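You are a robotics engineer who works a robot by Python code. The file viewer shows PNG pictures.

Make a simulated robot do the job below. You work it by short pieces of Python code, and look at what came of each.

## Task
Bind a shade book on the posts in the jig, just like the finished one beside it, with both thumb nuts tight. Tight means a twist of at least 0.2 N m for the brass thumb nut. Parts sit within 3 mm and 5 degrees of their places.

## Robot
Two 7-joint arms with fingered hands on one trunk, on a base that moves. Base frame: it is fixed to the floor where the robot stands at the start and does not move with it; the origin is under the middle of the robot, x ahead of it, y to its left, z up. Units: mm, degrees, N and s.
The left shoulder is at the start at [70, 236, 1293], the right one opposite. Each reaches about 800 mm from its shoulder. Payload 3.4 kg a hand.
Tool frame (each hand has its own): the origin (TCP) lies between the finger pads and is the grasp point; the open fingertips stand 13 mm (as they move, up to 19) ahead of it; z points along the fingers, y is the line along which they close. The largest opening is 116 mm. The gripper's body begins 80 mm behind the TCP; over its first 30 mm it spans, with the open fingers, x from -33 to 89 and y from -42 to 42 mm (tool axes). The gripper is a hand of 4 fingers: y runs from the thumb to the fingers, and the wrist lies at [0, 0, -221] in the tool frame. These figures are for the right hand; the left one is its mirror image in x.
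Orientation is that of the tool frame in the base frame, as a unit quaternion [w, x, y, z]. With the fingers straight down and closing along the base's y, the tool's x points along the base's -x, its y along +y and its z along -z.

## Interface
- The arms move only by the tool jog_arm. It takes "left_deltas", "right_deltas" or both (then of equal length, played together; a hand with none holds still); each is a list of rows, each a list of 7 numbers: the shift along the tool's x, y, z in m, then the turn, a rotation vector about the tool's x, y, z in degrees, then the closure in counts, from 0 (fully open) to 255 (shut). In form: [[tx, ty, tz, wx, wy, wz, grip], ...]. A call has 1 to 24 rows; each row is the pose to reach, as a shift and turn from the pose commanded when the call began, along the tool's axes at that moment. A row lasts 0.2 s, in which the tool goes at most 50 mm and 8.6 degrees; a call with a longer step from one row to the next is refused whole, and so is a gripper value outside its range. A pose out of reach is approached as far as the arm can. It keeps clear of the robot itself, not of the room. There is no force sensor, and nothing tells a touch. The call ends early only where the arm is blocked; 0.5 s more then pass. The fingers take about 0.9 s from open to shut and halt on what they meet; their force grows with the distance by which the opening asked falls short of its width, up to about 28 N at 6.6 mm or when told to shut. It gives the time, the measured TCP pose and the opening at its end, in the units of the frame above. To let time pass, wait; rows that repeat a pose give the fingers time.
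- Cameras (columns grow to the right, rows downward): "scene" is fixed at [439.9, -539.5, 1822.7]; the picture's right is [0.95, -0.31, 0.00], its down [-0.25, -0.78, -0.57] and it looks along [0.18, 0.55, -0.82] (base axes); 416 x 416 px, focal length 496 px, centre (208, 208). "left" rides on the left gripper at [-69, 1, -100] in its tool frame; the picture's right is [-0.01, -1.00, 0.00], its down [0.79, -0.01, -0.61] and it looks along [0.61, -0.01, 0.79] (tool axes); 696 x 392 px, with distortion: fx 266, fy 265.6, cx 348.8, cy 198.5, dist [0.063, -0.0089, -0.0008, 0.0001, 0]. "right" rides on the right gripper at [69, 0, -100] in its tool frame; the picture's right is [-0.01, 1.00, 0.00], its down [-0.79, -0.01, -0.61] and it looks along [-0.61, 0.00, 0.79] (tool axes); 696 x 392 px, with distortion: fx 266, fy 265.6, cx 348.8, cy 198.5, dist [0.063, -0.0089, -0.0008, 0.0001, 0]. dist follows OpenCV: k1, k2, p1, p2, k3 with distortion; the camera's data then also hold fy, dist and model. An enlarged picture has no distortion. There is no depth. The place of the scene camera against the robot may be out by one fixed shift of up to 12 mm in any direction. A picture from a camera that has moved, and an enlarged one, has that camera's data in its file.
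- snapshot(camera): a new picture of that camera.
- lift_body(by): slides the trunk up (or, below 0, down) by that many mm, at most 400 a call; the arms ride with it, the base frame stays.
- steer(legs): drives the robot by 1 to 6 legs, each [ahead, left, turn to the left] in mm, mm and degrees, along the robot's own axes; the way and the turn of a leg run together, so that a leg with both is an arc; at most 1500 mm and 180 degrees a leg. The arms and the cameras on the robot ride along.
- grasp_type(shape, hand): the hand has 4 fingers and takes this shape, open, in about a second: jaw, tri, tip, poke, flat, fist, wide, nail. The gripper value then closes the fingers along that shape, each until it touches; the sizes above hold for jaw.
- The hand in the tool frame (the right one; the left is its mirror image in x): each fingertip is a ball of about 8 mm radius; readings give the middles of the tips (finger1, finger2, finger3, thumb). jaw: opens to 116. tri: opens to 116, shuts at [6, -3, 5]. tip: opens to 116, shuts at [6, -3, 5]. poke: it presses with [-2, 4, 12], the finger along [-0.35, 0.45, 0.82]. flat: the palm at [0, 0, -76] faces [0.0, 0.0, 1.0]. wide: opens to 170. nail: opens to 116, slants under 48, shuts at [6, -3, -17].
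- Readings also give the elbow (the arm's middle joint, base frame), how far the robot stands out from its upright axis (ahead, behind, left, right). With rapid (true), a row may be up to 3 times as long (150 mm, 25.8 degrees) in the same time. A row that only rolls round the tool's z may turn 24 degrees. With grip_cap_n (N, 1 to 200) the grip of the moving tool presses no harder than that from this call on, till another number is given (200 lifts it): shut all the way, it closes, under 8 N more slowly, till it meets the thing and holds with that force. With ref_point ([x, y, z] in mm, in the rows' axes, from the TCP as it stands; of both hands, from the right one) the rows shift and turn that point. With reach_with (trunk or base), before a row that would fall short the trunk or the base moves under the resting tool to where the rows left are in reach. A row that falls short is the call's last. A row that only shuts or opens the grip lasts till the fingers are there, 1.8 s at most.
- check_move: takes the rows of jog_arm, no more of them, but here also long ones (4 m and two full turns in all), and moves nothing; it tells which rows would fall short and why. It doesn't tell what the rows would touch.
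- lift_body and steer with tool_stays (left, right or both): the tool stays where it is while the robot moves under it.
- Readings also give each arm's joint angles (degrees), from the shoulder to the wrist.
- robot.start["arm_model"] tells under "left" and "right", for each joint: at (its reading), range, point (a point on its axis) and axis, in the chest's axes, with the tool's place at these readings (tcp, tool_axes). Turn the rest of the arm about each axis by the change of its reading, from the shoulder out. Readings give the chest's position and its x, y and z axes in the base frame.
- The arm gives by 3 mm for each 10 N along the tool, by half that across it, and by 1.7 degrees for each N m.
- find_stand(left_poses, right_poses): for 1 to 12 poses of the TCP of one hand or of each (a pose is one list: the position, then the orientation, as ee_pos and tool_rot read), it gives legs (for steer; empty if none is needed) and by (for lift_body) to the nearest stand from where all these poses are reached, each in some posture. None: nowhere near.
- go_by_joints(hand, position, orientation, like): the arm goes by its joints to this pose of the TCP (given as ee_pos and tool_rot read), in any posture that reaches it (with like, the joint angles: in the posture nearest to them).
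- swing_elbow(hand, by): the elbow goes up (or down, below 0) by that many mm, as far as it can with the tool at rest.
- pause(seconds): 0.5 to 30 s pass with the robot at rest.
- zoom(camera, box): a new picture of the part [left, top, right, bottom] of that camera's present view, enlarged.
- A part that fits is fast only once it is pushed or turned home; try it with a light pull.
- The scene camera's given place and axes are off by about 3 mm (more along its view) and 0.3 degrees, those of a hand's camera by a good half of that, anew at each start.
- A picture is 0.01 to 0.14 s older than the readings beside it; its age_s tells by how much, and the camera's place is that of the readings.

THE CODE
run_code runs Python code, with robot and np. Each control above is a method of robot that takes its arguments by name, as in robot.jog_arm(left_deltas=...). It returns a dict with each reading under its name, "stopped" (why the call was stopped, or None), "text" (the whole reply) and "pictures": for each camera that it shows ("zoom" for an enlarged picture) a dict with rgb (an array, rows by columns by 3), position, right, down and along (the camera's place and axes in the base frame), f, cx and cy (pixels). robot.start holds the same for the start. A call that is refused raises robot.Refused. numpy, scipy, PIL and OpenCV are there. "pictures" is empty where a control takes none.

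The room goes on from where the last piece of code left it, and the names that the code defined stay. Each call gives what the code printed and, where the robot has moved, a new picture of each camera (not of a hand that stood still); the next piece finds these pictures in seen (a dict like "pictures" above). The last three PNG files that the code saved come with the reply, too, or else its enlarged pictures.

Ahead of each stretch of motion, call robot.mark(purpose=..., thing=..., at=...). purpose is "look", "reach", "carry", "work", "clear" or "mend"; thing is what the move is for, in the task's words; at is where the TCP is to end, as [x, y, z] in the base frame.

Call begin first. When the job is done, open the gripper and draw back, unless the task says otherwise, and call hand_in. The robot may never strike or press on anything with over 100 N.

Request:
begin()

```text
The code runs in /workdir/runs/start0.
t: 0.0
left_ee_pos: [381.6, 155.1, 1155.9]
left_tool_rot: [0.001, 0.0, 1.0, 0.0]
left_opening: 115.8
left_shape: jaw
left_fingertips: [[-19.2, 65.9, 5.3], [19.1, 65.8, 4.7], [19.3, -65.1, 5.5], [-19.0, -66.1, 5.0]]
left_joint angles: [83.2, 48.5, -66.0, 122.4, -83.7, 108.3, -16.1]
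left_elbow: [270.6, 426.4, 1278.3]
right_ee_pos: [368.1, -183.3, 1114.0]
right_tool_rot: [-0.001, 0.0, 1.0, 0.0]
right_opening: 115.8
right_shape: jaw
right_fingertips: [[19.2, 65.8, 5.3], [-19.1, 65.8, 5.8], [-19.1, -65.6, 4.6], [19.1, -66.2, 5.1]]
right_joint angles: [-28.6, 141.0, 32.8, 128.7, -57.2, 59.5, 146.9]
right_elbow: [197.3, -396.5, 1473.9]
trunk travel left (down, up): [-800.0, 140.0]
robot x, y, heading: [-2.8, 0.5, -0.4]
stands out: [476.0, 263.0, 494.0, 470.0]
chest position: [3.8, -0.2, 1293.0]
chest axes: [[1.0, 0.0, -0.0024], [0.0, 1.0, 0.0], [0.0024, 0.0, 1.0]]
at 0 s; pictures: scene, right, left
```

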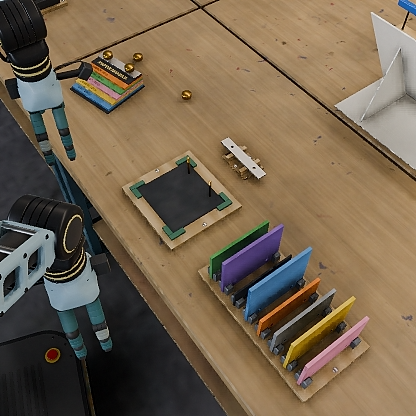

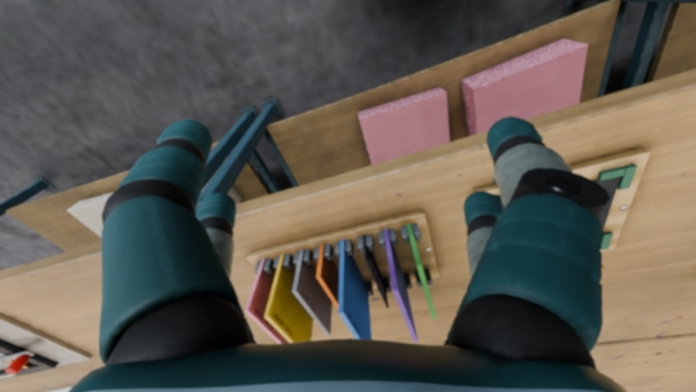

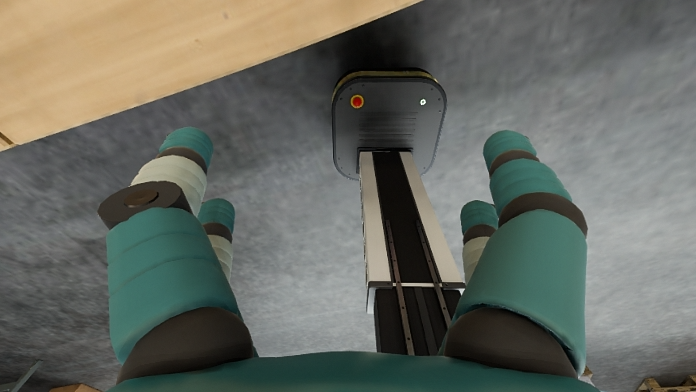

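```python
import json
print(robot.start.keys())
print(robot.start['text'])
print(robot.start['arm_model'])
for k,v in robot.start['pictures'].items():
    print(k,{a:b for a,b in v.items() if a!='rgb'})
from PIL import Image
def zs(cam,box,name):
    r=robot.zoom(camera=cam,box=box)
    p=r['pictures']['zoom']
    Image.fromarray(p['rgb']).save(name)
    print(name,p['rgb'].shape,{a:b for a,b in p.items() if a!='rgb'})
    return p
z1=zs('scene',[65,40,155,130],'z1.png')
z2=zs('scene',[115,130,275,260],'z2.png')
z3=zs('scene',[190,210,380,410],'z3.png')
```

```text
dict_keys(['stopped', 'text', 't', 'left_ee_pos', 'left_tool_rot', 'left_opening', 'left_shape', 'left_fingertips', 'left_joint angles', 'left_elbow', 'right_ee_pos', 'right_tool_rot', 'right_opening', 'right_shape', 'right_fingertips', 'right_joint angles', 'right_elbow', 'trunk travel left (down, up)', 'robot x, y, heading', 'stands out', 'chest position', 'chest axes', 'pictures', 'arm_model'])
t: 0.0
left_ee_pos: [381.6, 155.1, 1155.9]
left_tool_rot: [0.001, 0.0, 1.0, 0.0]
left_opening: 115.8
left_shape: jaw
left_fingertips: [[-19.2, 65.9, 5.3], [19.1, 65.8, 4.7], [19.3, -65.1, 5.5], [-19.0, -66.1, 5.0]]
left_joint angles: [83.2, 48.5, -66.0, 122.4, -83.7, 108.3, -16.1]
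left_elbow: [270.6, 426.4, 1278.3]
right_ee_pos: [368.1, -183.3, 1114.0]
right_tool_rot: [-0.001, 0.0, 1.0, 0.0]
right_opening: 115.8
right_shape: jaw
right_fingertips: [[19.2, 65.8, 5.3], [-19.1, 65.8, 5.8], [-19.1, -65.6, 4.6], [19.1, -66.2, 5.1]]
right_joint angles: [-28.6, 141.0, 32.8, 128.7, -57.2, 59.5, 146.9]
right_elbow: [197.3, -396.5, 1473.9]
trunk travel left (down, up): [-800.0, 140.0]
robot x, y, heading: [-2.8, 0.5, -0.4]
stands out: [476.0, 263.0, 494.0, 470.0]
chest position: [3.8, -0.2, 1293.0]
chest axes: [[1.0, 0.0, -0.0024], [0.0, 1.0, 0.0], [0.0024, 0.0, 1.0]]
{'left': {'at': [83.17, 48.51, -66.02, 122.36, -83.72, 108.28, -16.13], 'range': [[-66.0, 170.0], [-23.0, 147.0], [-147.0, 147.0], [2.0, 144.0], [-164.0, 164.0], [-115.0, 115.0], [-172.0, 172.0]], 'point': [[66.9, 169.2, 0.3], [66.9, 236.1, 0.3], [120.9, 297.5, -6.1], [267.7, 423.6, -11.6], [320.3, 343.9, 22.1], [374.4, 155.6, 87.1], [374.6, 155.6, 32.1]], 'axis': [[0.0, -1.0, 0.0], [0.1166, 0.0, 0.9932], [-0.6579, -0.7491, 0.0772], [0.1959, -0.2692, -0.9429], [-0.2621, 0.9122, -0.3149], [0.9607, 0.2775, 0.0043], [-0.0045, 0.0001, 1.0]], 'slides': [False, False, False, False, False, False, False], 'tcp': [375.4, 155.6, -134.3], 'tool_axes': [[-1.0, 0.0002, -0.0045], [0.0002, 1.0, -0.0001], [0.0045, -0.0001, -1.0]]}, 'right': {'at': [-28.58, 140.96, 32.81, 128.71, -57.16, 59.5, 146.9], 'range': [[-66.0, 170.0], [-23.0, 147.0], [-147.0, 147.0], [2.0, 144.0], [-164.0, 164.0], [-115.0, 115.0], [-172.0, 172.0]], 'point': [[66.9, -169.2, 0.2], [66.9, -236.1, 0.2], [97.3, -287.8, 56.3], [194.0, -396.3, 184.1], [264.3, -332.7, 148.6], [361.7, -183.6, 44.3], [361.9, -183.6, -10.7]], 'axis': [[0.0, -1.0, 0.0], [-0.8793, 0.0, 0.4764], [0.37, -0.6299, 0.6829], [-0.2243, 0.6527, 0.7236], [0.4722, 0.7224, -0.5052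], [-0.8379, 0.5459, -0.0027], [0.0037, 0.0008, -1.0]], 'slides': [False, False, False, False, False, False, False], 'tcp': [362.5, -183.5, -177.1], 'tool_axes': [[-1.0, -0.0003, -0.0037], [-0.0003, 1.0, 0.0008], [0.0037, 0.0008, -1.0]]}}
scene {'position': array([ 439.9, -539.5, 1822.7]), 'right': array([ 0.9505, -0.3108,  0.    ]), 'down': array([-0.2544, -0.778 , -0.5744]), 'along': array([ 0.1785,  0.5459, -0.8186]), 'f': 496.2, 'cx': 208.0, 'cy': 208.0, 'age_s': 0.092}
right {'position': array([ 300.1, -182.1, 1216.2]), 'right': array([7.8e-03, 1.0e+00, 2.0e-04]), 'down': array([ 0.7962, -0.0064,  0.6049]), 'along': array([ 0.6049, -0.0046, -0.7962]), 'f': 266.0, 'cx': 348.8, 'cy': 198.5, 'fy': 265.6, 'dist': array([ 0.063 , -0.0089, -0.0008,  0.0001,  0.    ]), 'model': 'radial', 'age_s': 0.02}
left {'position': array([ 449.8,  155.2, 1256. ]), 'right': array([ 9.4e-03, -1.0e+00,  2.0e-04]), 'down': array([-0.7948, -0.0073,  0.6068]), 'along': array([-0.6067, -0.0058, -0.7948]), 'f': 266.0, 'cx': 348.8, 'cy': 198.5, 'fy': 265.6, 'dist': array([ 0.063 , -0.0089, -0.0008,  0.0001,  0.    ]), 'model': 'radial', 'age_s': 0.031}
z1.png (416, 416, 3) {'position': array([ 439.9, -539.5, 1822.7]), 'right': array([ 0.9505, -0.3108,  0.    ]), 'down': array([-0.2544, -0.778 , -0.5744]), 'along': array([ 0.1785,  0.5459, -0.8186]), 'f': 2293.5, 'cx': 661.0, 'cy': 776.5, 'age_s': 0.092}
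z2.png (416, 416, 3) {'position': array([ 439.9, -539.5, 1822.7]), 'right': array([ 0.9505, -0.3108,  0.    ]), 'down': array([-0.2544, -0.778 , -0.5744]), 'along': array([ 0.1785,  0.5459, -0.8186]), 'f': 1290.1, 'cx': 241.8, 'cy': 241.8, 'age_s': 0.092}
z3.png (416, 416, 3) {'position': array([ 439.9, -539.5, 1822.7]), 'right': array([ 0.9505, -0.3108,  0.    ]), 'down': array([-0.2544, -0.778 , -0.5744]), 'along': array([ 0.1785,  0.5459, -0.8186]), 'f': 1032.1, 'cx': 47.8, 'cy': -4.2, 'age_s': 0.092}
at 0 s; pictures: z1.png, z2.png, z3.png
```

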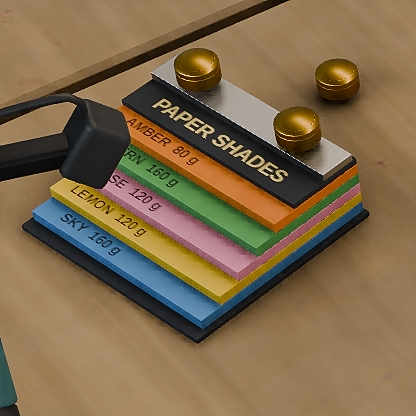

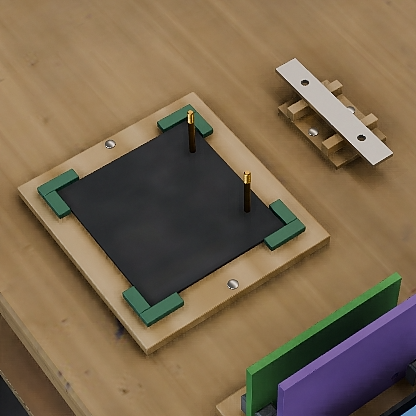

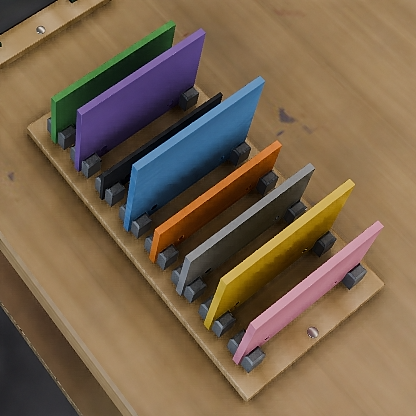

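```python
def zs(cam,box,name,scale=2):
    r=robot.zoom(camera=cam,box=box)
    p=r['pictures']['zoom']
    im=Image.fromarray(p['rgb'])
    im=im.resize((im.width*scale,im.height*scale),Image.LANCZOS)
    im.save(name)
    print(name,p['rgb'].shape,{a:b for a,b in p.items() if a in('f','cx','cy')})
    return p
z4=zs('scene',[200,215,300,315],'z1.png')
z5=zs('scene',[255,275,375,395],'z2.png')
z6=zs('right',[230,200,450,350],'z3.png')
```

```text
z1.png (416, 416, 3) {'f': 2064.1, 'cx': 33.3, 'cy': -29.1}
z2.png (416, 416, 3) {'f': 1720.1, 'cx': -162.9, 'cy': -232.3}
z3.png (390, 696, 3) {'f': 701.9, 'cx': 370.6, 'cy': -4.1}
at 0 s; pictures: z1.png, z2.png, z3.png
```

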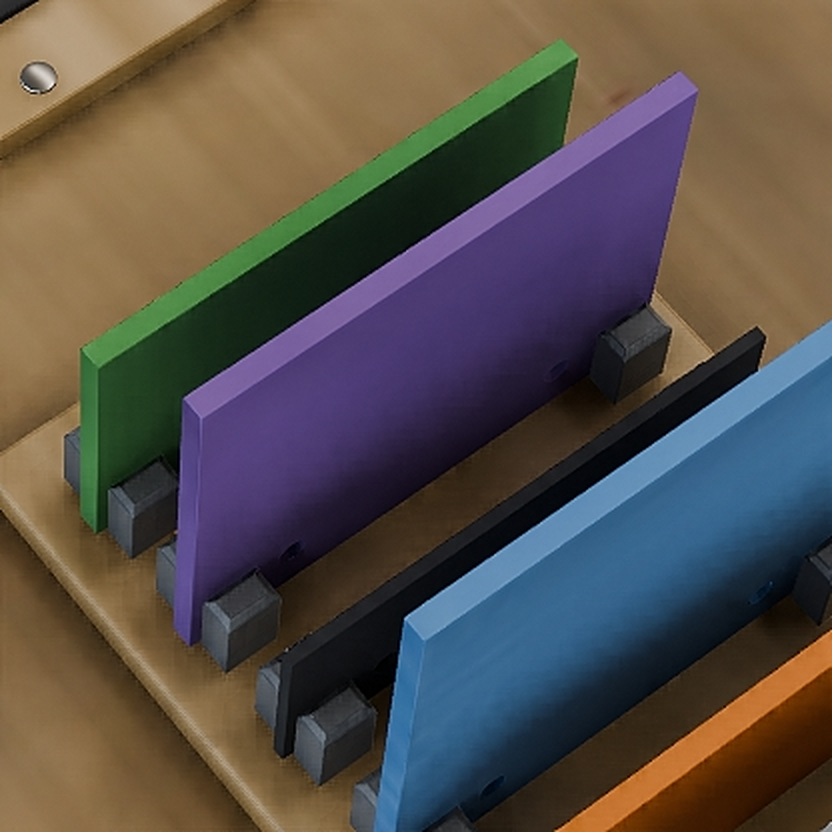

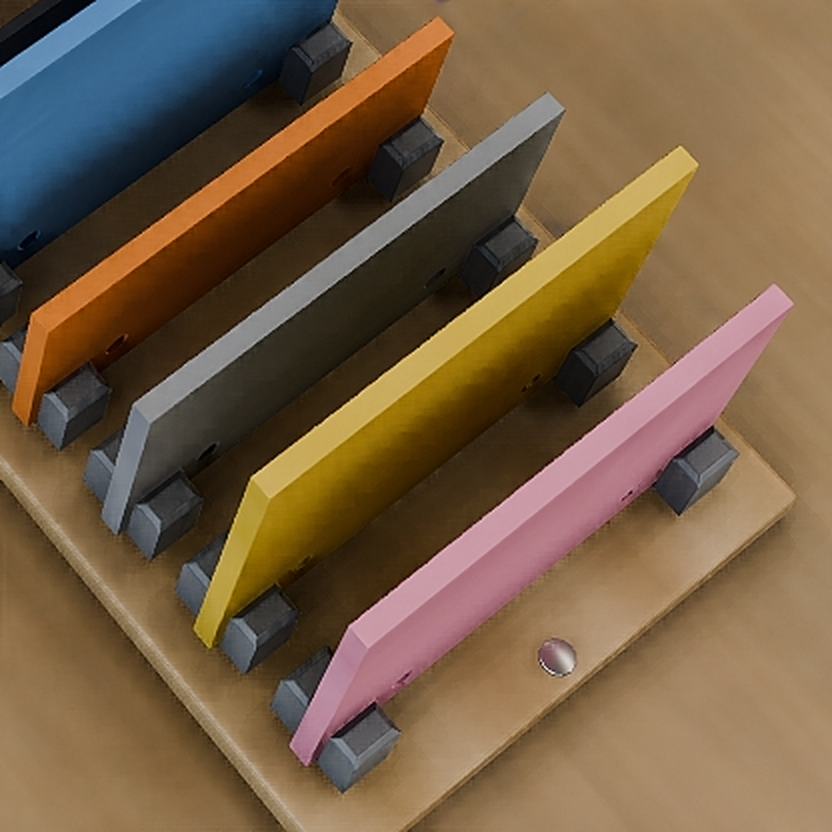

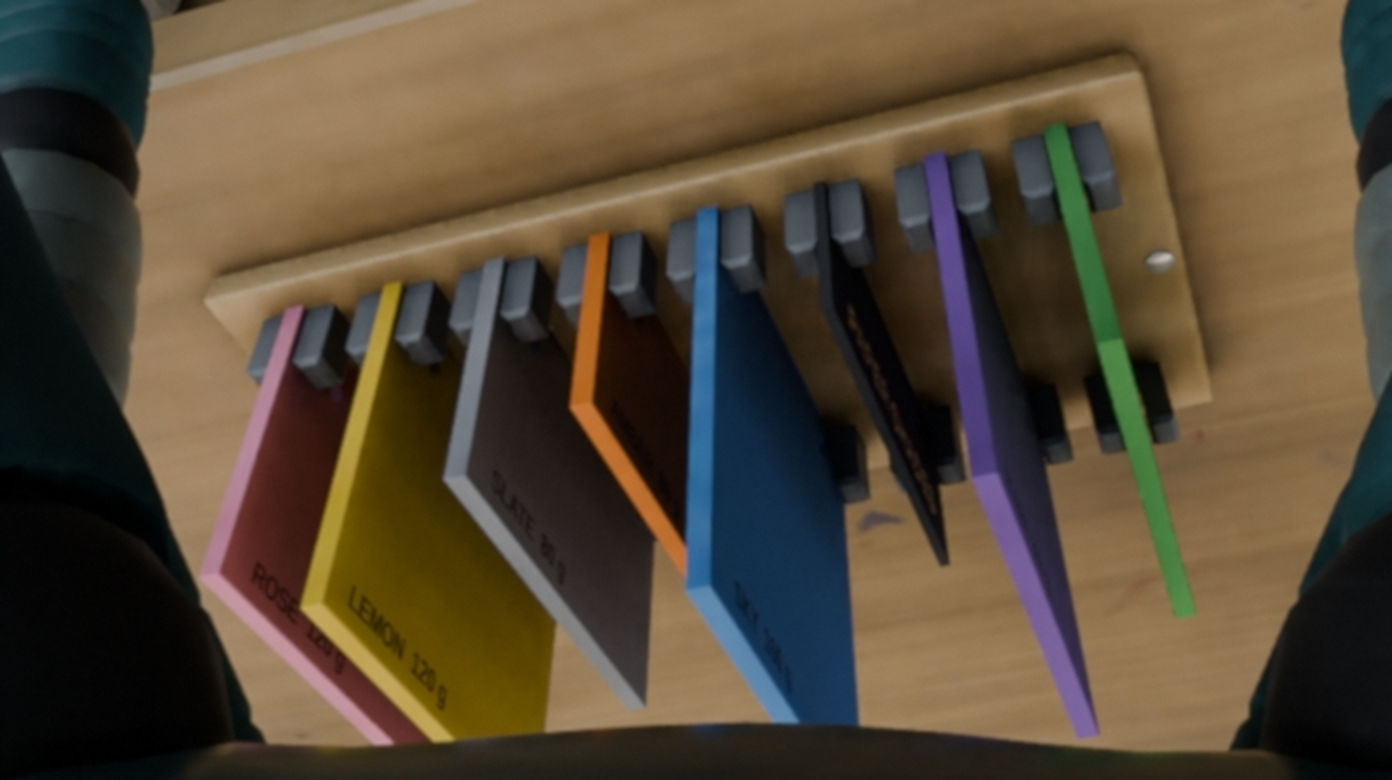

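```python
import cv2
np.set_printoptions(precision=1,suppress=True,linewidth=150)
def ray(p,u,v):
    if 'dist' in p and p.get('dist') is not None:
        K=np.array([[p['f'],0,p['cx']],[0,p.get('fy',p['f']),p['cy']],[0,0,1]])
        x,y=cv2.undistortPoints(np.array([[[u,v]]],float),K,np.array(p['dist'],float))[0,0]
    else:
        x=(u-p['cx'])/p['f'];y=(v-p['cy'])/p['f']
    d=np.array(p['along'])+x*np.array(p['right'])+y*np.array(p['down'])
    return np.array(p['position'],float),d/np.linalg.norm(d)
def proj(p,P):
    d=np.array(P,float)-p['position']
    x=d@p['right']/(d@p['along']);y=d@p['down']/(d@p['along'])
    if 'dist' in p and p.get('dist') is not None:
        k1,k2,p1,p2,k3=p['dist'];r2=x*x+y*y;s=1+k1*r2+k2*r2*r2+k3*r2**3
        x,y=x*s+2*p1*x*y+p2*(r2+2*x*x),y*s+p1*(r2+2*y*y)+2*p2*x*y
        return np.array([p['cx']+p['f']*x,p['cy']+p.get('fy',p['f'])*y])
    return np.array([p['cx']+p['f']*x,p['cy']+p['f']*y])
def tri(*rays):
    A=np.zeros((3,3));b=np.zeros(3)
    for o,d in rays:
        M=np.eye(3)-np.outer(d,d);A+=M;b+=M@o
    P=np.linalg.solve(A,b)
    return P,[round(float(np.linalg.norm(np.cross(P-o,d))),1) for o,d in rays]
def onz(p,u,v,z):
    o,d=ray(p,u,v);return o+d*(z-o[2])/d[2]
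h=lambda p,u,v: ray(p,u/2,v/2)
pairs={'green near top':((z4,91,355),(z6,1110,342)),
'green far top':((z4,568,48),(z6,1184,615)),
'purple near top':((z4,193,407),(z6,985,476)),
'purple far top':((z4,689,81),(z6,1088,736)),
'black far top':((z4,759,332),(z6,944,564)),
'blue near top':((z4,417,627),(z6,698,590)),
'orange near top':((z5,39,322),(z6,581,405)),
'gray near top':((z5,142,411),(z6,455,478)),
'gray far top':((z5,555,102),(z6,638,707)),
'yellow near top':((z5,262,486),(z6,314,605)),
'pink near top':((z5,363,634),(z6,212,577)),
'pink near bot':((z5,301,755),(z6,295,307)),
'yellow near bot':((z5,205,640),(z6,394,284)),
'gray near bot':((z5,113,528),(z6,495,259)),
'green near bot':((z4,91,528),(z6,1056,126)),
'purple near bot':((z4,183,640),(z6,935,154)),
}
for k,(a,b) in pairs.items():
    print(k,*tri(h(*a),h(*b)))
z7=zs('right',[520,130,680,270],'z1.png')
z8=zs('scene',[160,130,280,250],'z2.png')
z9=zs('scene',[115,40,205,130],'z3.png')
```

```text
green near top [592.6 -90.1 981.1] [1.4, 1.4]
green far top [730.9 -44.6 979.3] [0.7, 0.7]
purple near top [ 604.5 -125.9 1012.2] [1.7, 1.7]
purple far top [ 743.7  -80.  1010.6] [1.1, 1.1]
black far top [ 755.4 -116.1  946.5] [1.4, 1.4]
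blue near top [ 629.6 -197.3 1026.9] [2.2, 2.2]
orange near top [ 641.4 -233.6  962.7] [2.7, 2.7]
gray near top [ 654.1 -269.4  978.1] [2.7, 2.7]
gray far top [ 792.9 -223.8  976.7] [2.3, 2.3]
yellow near top [ 667.  -305.4 1008.9] [3.1, 3.1]
pink near top [ 680.1 -341.8  992.7] [3.3, 3.3]
pink near bot [ 679.9 -342.7  892.7] [3.1, 3.1]
yellow near bot [ 667.7 -306.5  892.9] [3.4, 3.4]
gray near bot [ 655.6 -270.4  892.9] [3.3, 3.3]
green near bot [592.9 -90.6 897.6] [3.0, 3.0]
purple near bot [ 605.  -126.4  896.8] [2.9, 2.9]
z1.png (390, 696, 3) {'f': 758.9, 'cx': -288.6, 'cy': 190.3}
z2.png (416, 416, 3) {'f': 1720.1, 'cx': 166.4, 'cy': 270.4}
z3.png (416, 416, 3) {'f': 2293.5, 'cx': 429.9, 'cy': 776.5}
at 0 s; pictures: z1.png, z2.png, z3.png
```

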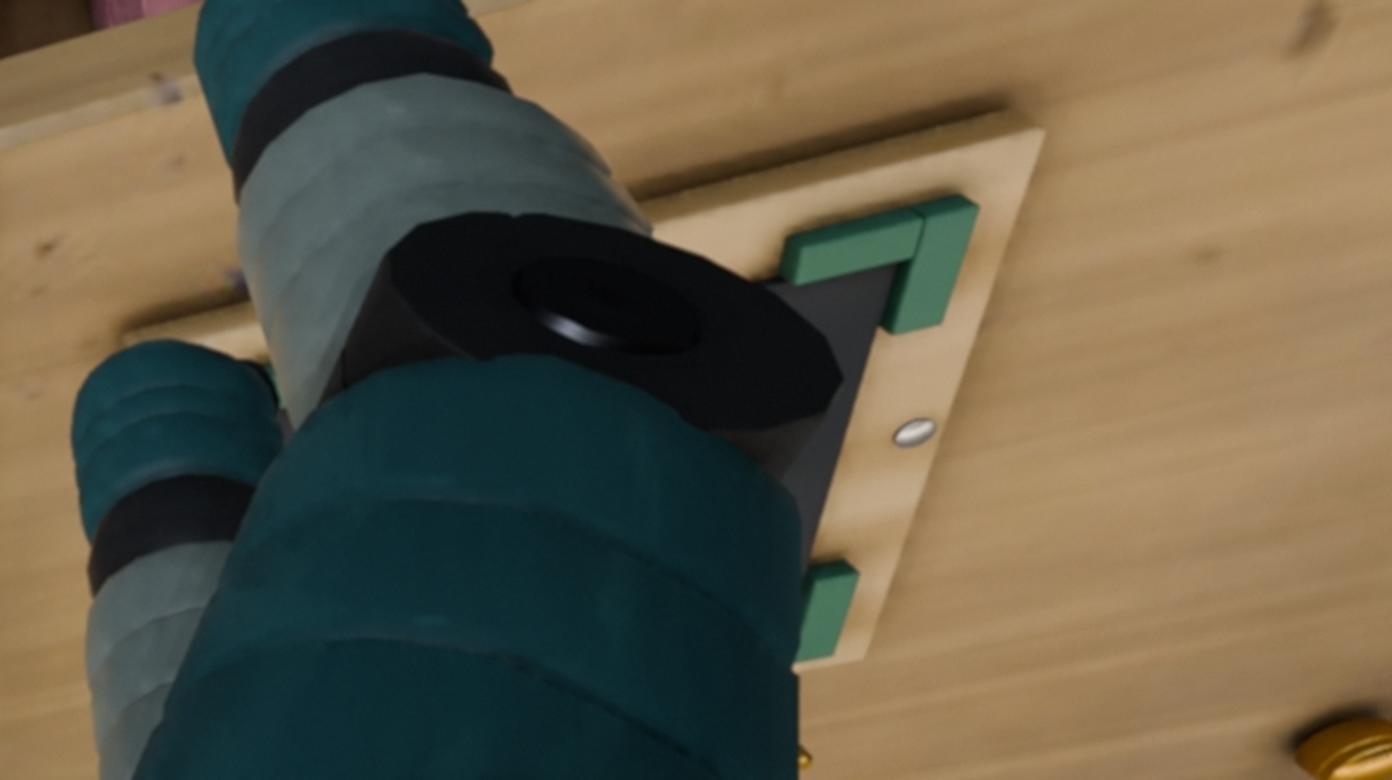

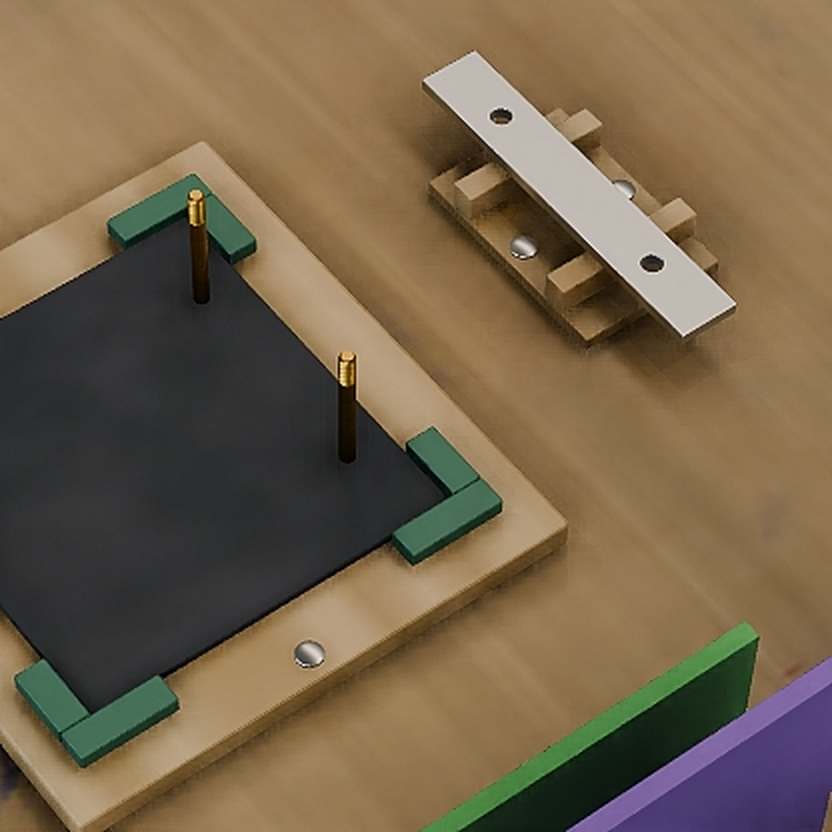

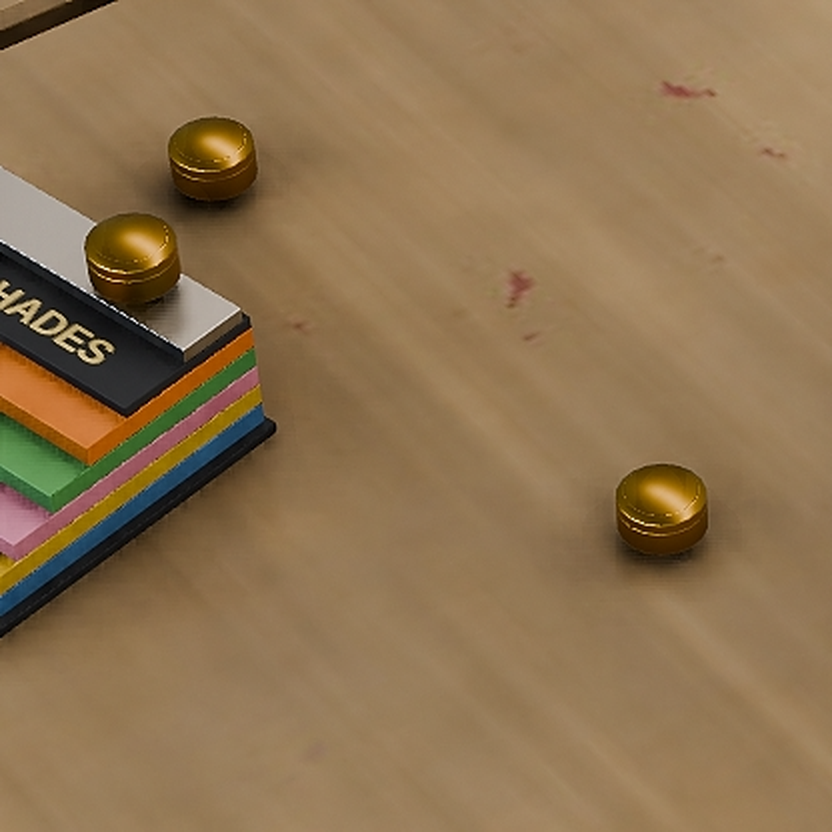

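```python
print('jig corner',*tri(h(z2,19*2,185*2),h(z7,1044,130)))
print('jig far corner',*tri(h(z8,203,141),h(z7,864,658)))
print('jig screw',*tri(h(z2,110*2,144*2),h(z7,914,432)))
print('rack corner',*tri(h(z4,0,460),h(z6,1140,72)))
print('rack screw',*tri(h(z4,0,460),h(z6,1140,72)))
za=zs('scene',[175,145,225,205],'z1.png')
zb=zs('scene',[210,125,280,195],'z2.png')
zc=zs('scene',[85,45,155,115],'z3.png')
```

```text
jig corner [470.4 197.  898.8] [1.5, 1.5]
jig far corner [651.8 256.7 898.1] [0.6, 0.6]
jig screw [560.  216.5 901. ] [0.9, 0.9]
rack corner [577.3 -64.5 891.9] [1.2, 1.2]
rack screw [577.3 -64.5 891.9] [1.2, 1.2]
z1.png (416, 416, 3) {'f': 3440.2, 'cx': 263.5, 'cy': 436.8}
z2.png (416, 416, 3) {'f': 2948.8, 'cx': -11.9, 'cy': 493.3}
z3.png (416, 416, 3) {'f': 2948.8, 'cx': 731.0, 'cy': 968.7}
at 0 s; pictures: z1.png, z2.png, z3.png
```

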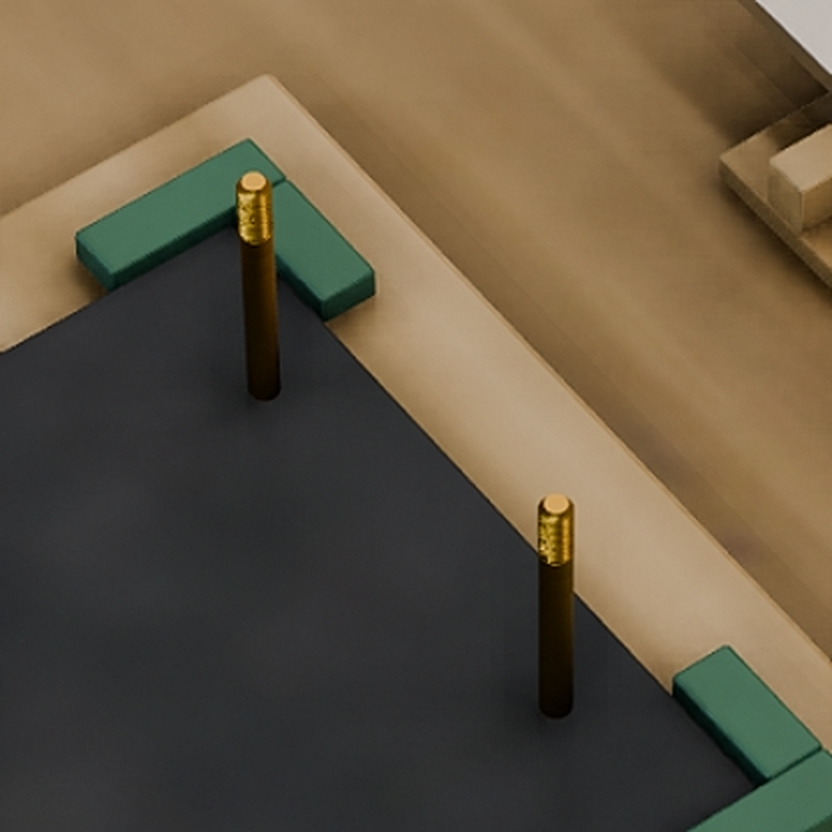

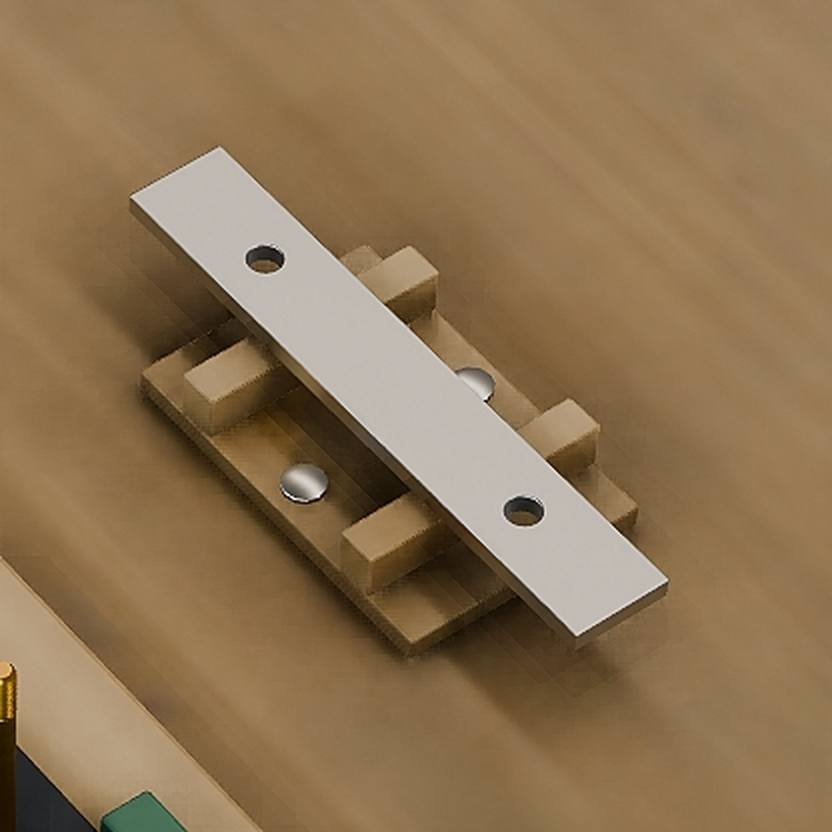

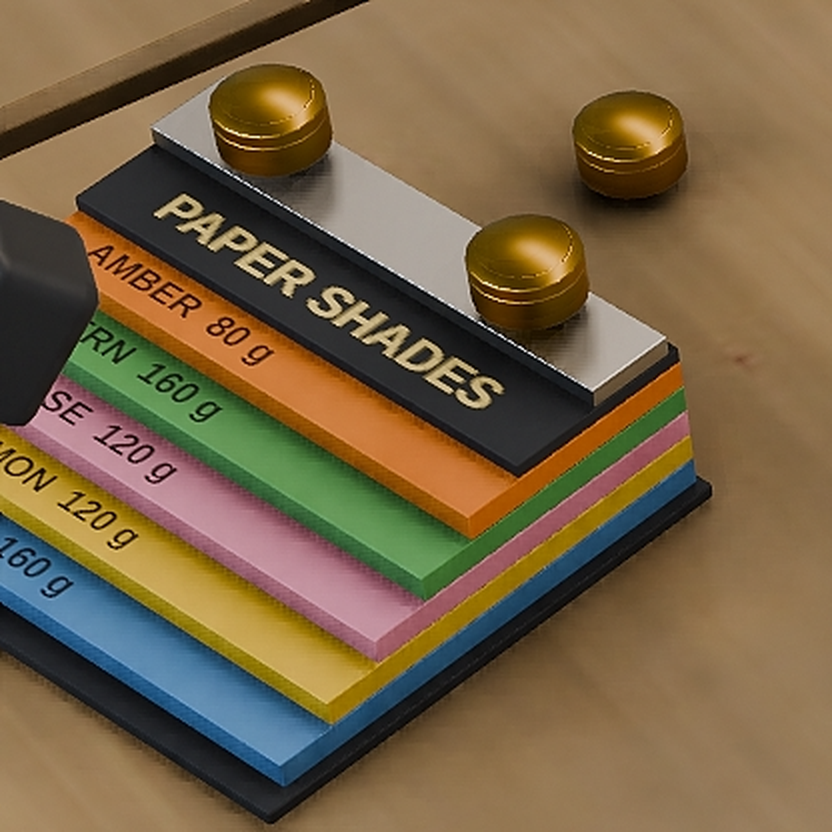

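```python
def oz(p,u,v,z): return onz(p,u/2,v/2,z)
def height(p,base,u,v):
    o,d=h(p,u,v)
    t=((base[:2]-o[:2])@d[:2])/(d[:2]@d[:2])
    return o+d*t
for zb_ in (902,):
    A=oz(za,264,389,zb_);B=oz(za,556,705,zb_)
    print(A,B,np.linalg.norm(A-B),np.degrees(np.arctan2(*(A-B)[[1,0]])))
    print(height(za,A,253,181),height(za,B,557,503),height(za,B,557,552))
    print('post dia',np.linalg.norm(oz(za,539,705,zb_)-oz(za,574,705,zb_)))
J=[oz(z2,19*2,185*2,898),oz(z8,203,141,898),oz(z8,567,523,898),oz(z2,147*2,345*2,898)]
print(J,[np.linalg.norm(J[i]-J[i-1]) for i in range(4)])
print('jig bottom',height(z8,J[2],566,543))
print('board corners',oz(z8,93,713,902),oz(z8,446,500,902))
for zz in (905,910,915):
    S=[oz(zb,*q,zz) for q in [(130,197),(219,146),(669,581),(577,637),(265,258),(523,510)]]
    print(zz,S,np.linalg.norm(S[0]-S[1]),np.linalg.norm(S[1]-S[2]),np.linalg.norm(S[4]-S[5]))
print('strip thick',height(zb,S[3],576,652))
print('nuts',oz(z9,212,148,905),oz(z9,662,494,905))
print('nut dia',np.linalg.norm(oz(z9,616,505,905)-oz(z9,709,505,905)))
b0=oz(zc,271,822,889);print('sample',b0,oz(zc,712,483,889))
c=oz(zc,285,787,889);print(c,height(zc,c,282,766))
c=oz(zc,696,480,889);print(c,[height(zc,c,*q) for q in [(693,458),(690,433),(687,411),(684,385),(681,361),(679,348),(668,334)]])
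```

```text
[629.3 185.3 902. ] [655.9 105.5 902. ] 84.06598469057357 108.43316597078062
[629.2 185.3 956.5] [655.9 105.6 956.3] [655.9 105.5 943.5]
post dia 5.821612728859606
[array([469.7, 199.3, 898. ]), array([651.7, 257.5, 898. ]), array([717.1,  60. , 898. ]), array([534.3,   2.2, 898. ])] [np.float64(207.40006128450847), np.float64(191.09752964190173), np.float64(208.10533252752077), np.float64(191.67701399017787)]
jig bottom [717.4  59.8 886.6]
board corners [548.   34.9 902. ] [681.2  78.5 902. ]
905 [array([733.6, 254.8, 905. ]), array([756.2, 262.7, 905. ]), array([802.3, 123.5, 905. ]), array([779.6, 116. , 905. ]), array([754.7, 229.9, 905. ]), array([781.2, 149.7, 905. ])] 23.927122565857356 146.59577884388904 84.38738895711928
910 [array([732. , 250.5, 910. ]), array([754.4, 258.3, 910. ]), array([800.3, 119.9, 910. ]), array([777.7, 112.4, 910. ]), array([753. , 225.7, 910. ]), array([779.3, 146. , 910. ])] 23.796757944707434 145.79706587209046 83.92761240183387
915 [array([730.4, 246.1, 915. ]), array([752.7, 253.9, 915. ]), array([798.3, 116.3, 915. ]), array([775.9, 108.8, 915. ]), array([751.3, 221.5, 915. ]), array([777.5, 142.2, 915. ])] 23.666393323557507 144.99835290029202 83.46783584654801
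strip thick [776.1 108.7 910.3]
nuts [614.4 643.  905. ] [702.4 449.  905. ]
nut dia 27.069310367684235
sample [485.5 454.5 889. ] [605.9 532.6 889. ]
[490.7 464.4 889. ] [491.  464.4 895.3]
[602.6 534.8 889. ] [array([602.6, 534.8, 895.6]), array([602.7, 534.8, 903. ]), array([602.7, 534.8, 909.5]), array([602.8, 534.7, 917.1]), array([602.9, 534.7, 924.1]), array([602.8, 534.7, 927.8]), array([600.8, 535. , 932.1])]
at 0 s; pictures: none, as the robot has not moved
```

```python
S0=robot.start['pictures']
th=np.radians(18.4);U=np.array([np.cos(th),np.sin(th),0]);V=np.array([-np.sin(th),np.cos(th),0]);Z=np.array([0,0,1.])
uv=lambda P:np.array([P@U,P@V,P[2]])
xy=lambda u,v,z:u*U+v*V+z*Z
for q in [(240,212),(360,175),(690,72)]:
    P=onz(S0['right'],*q,886);print('edge R',P,uv(P))
for q in [(20,146),(200,80),(420,2)]:
    P=onz(S0['left'],*q,886);print('edge L',P,uv(P))
for q in [(345,76),(390,71),(435,78),(333,120),(447,120),(340,178),(435,176)]:
    print('base',q,onz(S0['left'],*q,200),onz(S0['left'],*q,100))
for q in [(268,125),(617,3),(275,100),(247,110)]:
    print('shelf',q,uv(onz(S0['right'],*q,0)),uv(onz(S0['right'],*q,250)))
print('posts',uv(A),uv(B))
for k,(a,b) in pairs.items():
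    print(k,uv(tri(h(*a),h(*b))[0]))
print('jig',[uv(j) for j in J])
zd=zs('scene',[0,80,120,200],'z1.png')
ze=zs('scene',[20,250,140,370],'z2.png')
zf=zs('scene',[0,0,416,416],'z3.png')
```

```text
edge R [ 576.9 -358.8  886. ] [ 434.1 -522.6  886. ]
edge R [ 508.  -167.3  886. ] [ 429.2 -319.1  886. ]
edge R [382.1 186.8 886. ] [421.5  56.6 886. ]
edge L [257.4 625.1 886. ] [441.5 511.9 886. ]
edge L [356.2 344.5 886. ] [446.8 214.4 886. ]
edge L [438.9  77.1 886. ] [440.8 -65.4 886. ]
base (345, 76) [208.  166.7 200. ] [185.1 167.8 100. ]
base (390, 71) [225.4   4.  200. ] [204.1 -10.3 100. ]
base (435, 78) [ 201.9 -162.7  200. ] [ 178.4 -192.8  100. ]
base (333, 120) [ 44.1 215.3 200. ] [  5.7 221.  100. ]
base (447, 120) [  45.8 -244.6  200. ] [   7.5 -282.4  100. ]
base (340, 178) [-234.9  190.1  200. ] [-299.8  193.4  100. ]
base (435, 176) [-220.6 -253.1  200. ] [-284.1 -291.7  100. ]
shelf (268, 125) [ 567.6 -785.1    0. ] [ 497.7 -678.7  250. ]
shelf (617, 3) [588.1 608.7   0. ] [514.  428.6 250. ]
shelf (275, 100) [ 476.4 -698.1    0. ] [ 425.2 -609.6  250. ]
shelf (247, 110) [ 476.4 -839.2    0. ] [ 425.2 -721.7  250. ]
posts [655.6 -22.8 902. ] [ 655.7 -106.9  902. ]
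green near top [ 533.8 -272.6  981.1]
green far top [ 679.4 -273.1  979.3]
purple near top [ 533.9 -310.3 1012.2]
purple far top [ 680.4 -310.7 1010.6]
black far top [ 680.1 -348.6  946.5]
blue near top [ 535.2 -386.  1026.9]
orange near top [ 534.9 -424.1  962.7]
gray near top [ 535.6 -462.1  978.1]
gray far top [ 681.8 -462.7  976.7]
yellow near top [ 536.5 -500.3 1008.9]
pink near top [ 537.5 -539.   992.7]
pink near bot [ 536.9 -539.8  892.7]
yellow near bot [ 536.8 -501.6  892.9]
gray near bot [ 536.7 -463.5  892.9]
green near bot [ 534.  -273.1  897.6]
purple near bot [ 534.2 -310.9  896.8]
jig [array([508.6,  40.9, 898. ]), array([699.7,  38.7, 898. ]), array([ 699.4, -169.4,  898. ]), array([ 507.7, -166.5,  898. ])]
z1.png (416, 416, 3) {'f': 1720.1, 'cx': 721.1, 'cy': 443.7}
z2.png (416, 416, 3) {'f': 1720.1, 'cx': 651.7, 'cy': -145.6}
z3.png (416, 416, 3) {'f': 496.2, 'cx': 208.0, 'cy': 208.0}
at 0 s; pictures: z1.png, z2.png, z3.png
```

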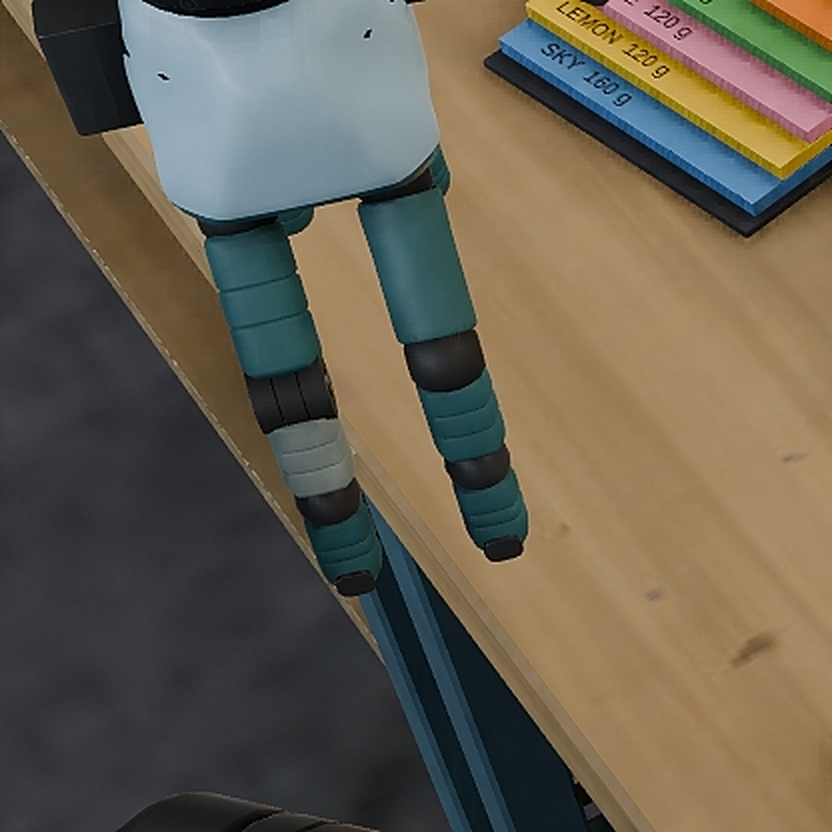

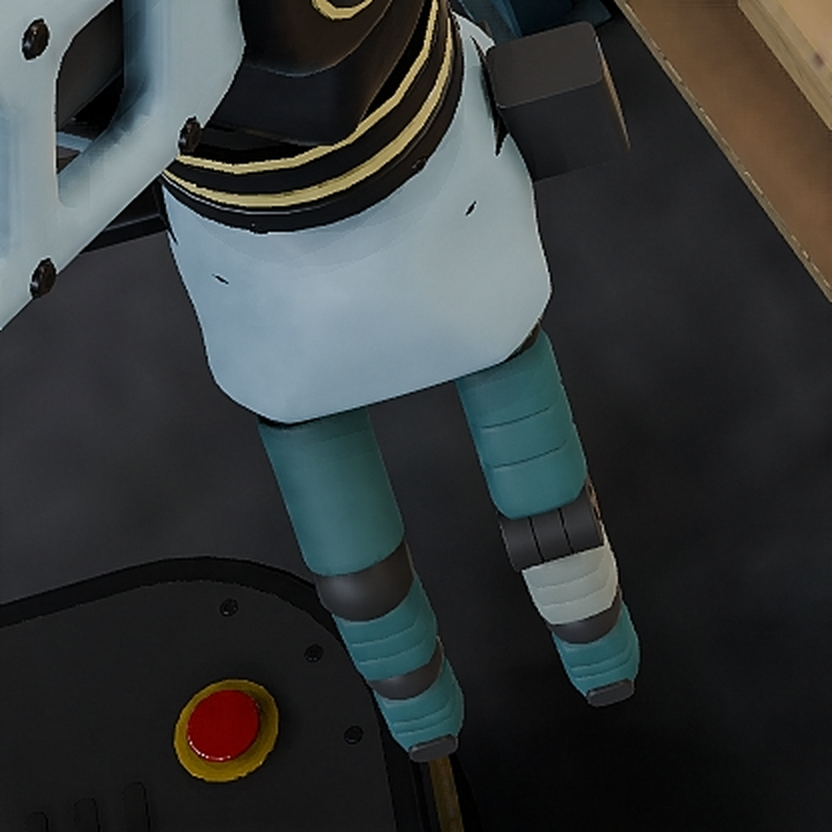

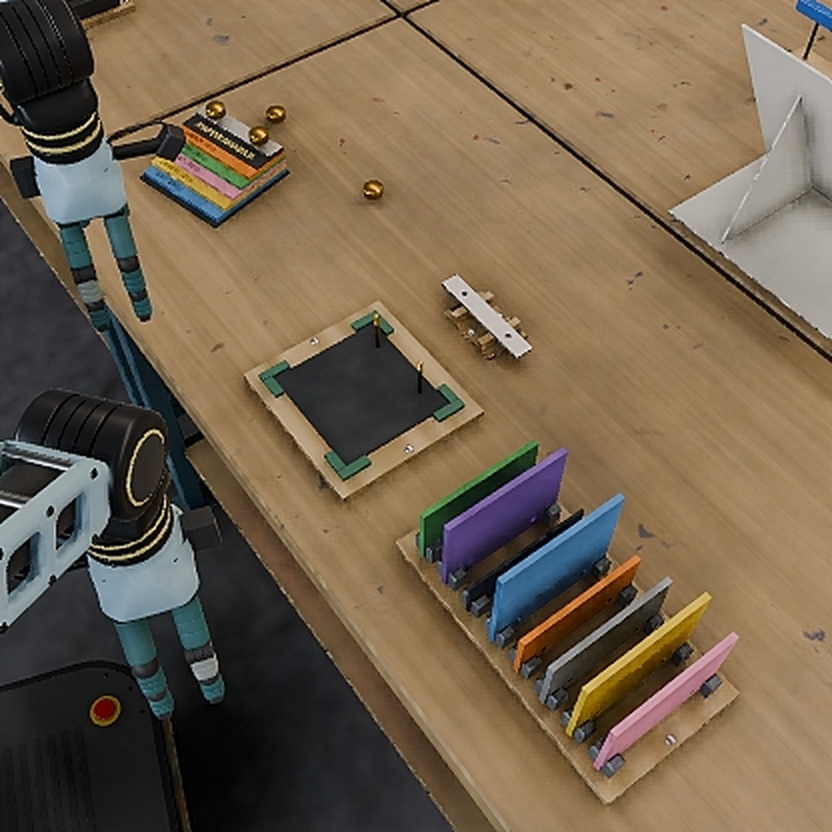

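```python
from scipy.spatial.transform import Rotation as Rot, Slerp
from scipy.optimize import least_squares
AM=robot.start['arm_model']
def q2R(q): return Rot.from_quat([q[1],q[2],q[3],q[0]]).as_matrix()
def R2q(R):
    q=Rot.from_matrix(R).as_quat();return [float(q[3]),float(q[0]),float(q[1]),float(q[2])]
def rv(ax,deg): return Rot.from_rotvec(np.array(ax,float)/np.linalg.norm(ax)*np.radians(deg)).as_matrix()
def fk(hand,q,full=False):
    m=AM[hand];R=np.eye(3);t=np.zeros(3);pts=[]
    for i in range(7):
        p=np.array(m['point'][i]);Ri=rv(m['axis'][i],q[i]-m['at'][i])
        pts.append(R@p+t)
        t=R@(p-Ri@p)+t;R=R@Ri
    P=R@np.array(m['tcp'])+t;T=R@np.array(m['tool_axes']).T
    return (P,T,pts) if full else (P,T)
def ik(hand,P,T,q0,w=0.02):
    rg=np.array(AM[hand]['range']);q0=np.clip(np.array(q0,float),rg[:,0]+1,rg[:,1]-1)
    def f(q):
        p,t=fk(hand,q)
        return np.r_[p-P,Rot.from_matrix(t@T.T).as_rotvec()*300,w*(q-q0)]
    s=least_squares(f,q0,bounds=(rg[:,0],rg[:,1]))
    return s.x,float(np.linalg.norm(s.fun[:6]))
Rpick=np.column_stack([-U,V,-Z])
def Rplace(pitch): return rv(V,pitch)@np.column_stack([V,Z,U])
def pose(P,R): return [float(x) for x in P]+R2q(R)
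rp=[pose(xy(608,-386,1150),Rpick),pose(xy(608,-539,985),Rpick),pose(xy(608,-539,1080),Rpick),pose(xy(608,-273,975),Rpick),pose(xy(608,-348,940),Rpick),
    pose(xy(550,-65,965),Rplace(0)),pose(xy(520,-65,925),Rplace(10)),pose(xy(625,-65,960),Rplace(10))]
print(robot.find_stand(right_poses=rp)['text'])
lp=[pose(xy(786,416,900),Rpick),pose(xy(808,204,900),Rpick),pose(xy(655,-23,960),Rpick),pose(xy(655,-107,960),Rpick)]
print(robot.find_stand(left_poses=lp)['text'])
print(robot.find_stand(left_poses=lp,right_poses=rp+[pose(xy(785,-65,912),Rpick)])['text'])
print(robot.find_stand(left_poses=lp,right_poses=[pose(xy(785,-65,912),Rpick)])['text'])
zg=zs('right',[0,60,330,260],'z1.png')
zh=zs('right',[460,0,696,140],'z2.png')
zi=zs('left',[280,50,520,380],'z3.png')
```

```text
legs: [[225.0, 0.0, 0.0]]
by: 0.0
legs: [[150.0, 150.0, 0.0], [0.0, 0.0, -15.0]]
by: -100.0
legs: None
by: None
legs: None
by: None
z1.png (390, 696, 3) {'f': 523.8, 'cx': 679.5, 'cy': 268.5}
z2.png (390, 696, 3) {'f': 756.7, 'cx': -263.3, 'cy': 543.4}
z3.png (390, 696, 3) {'f': 321.1, 'cx': 288.4, 'cy': 175.7}
at 0 s; pictures: scene, z1.png, z2.png, z3.png
```

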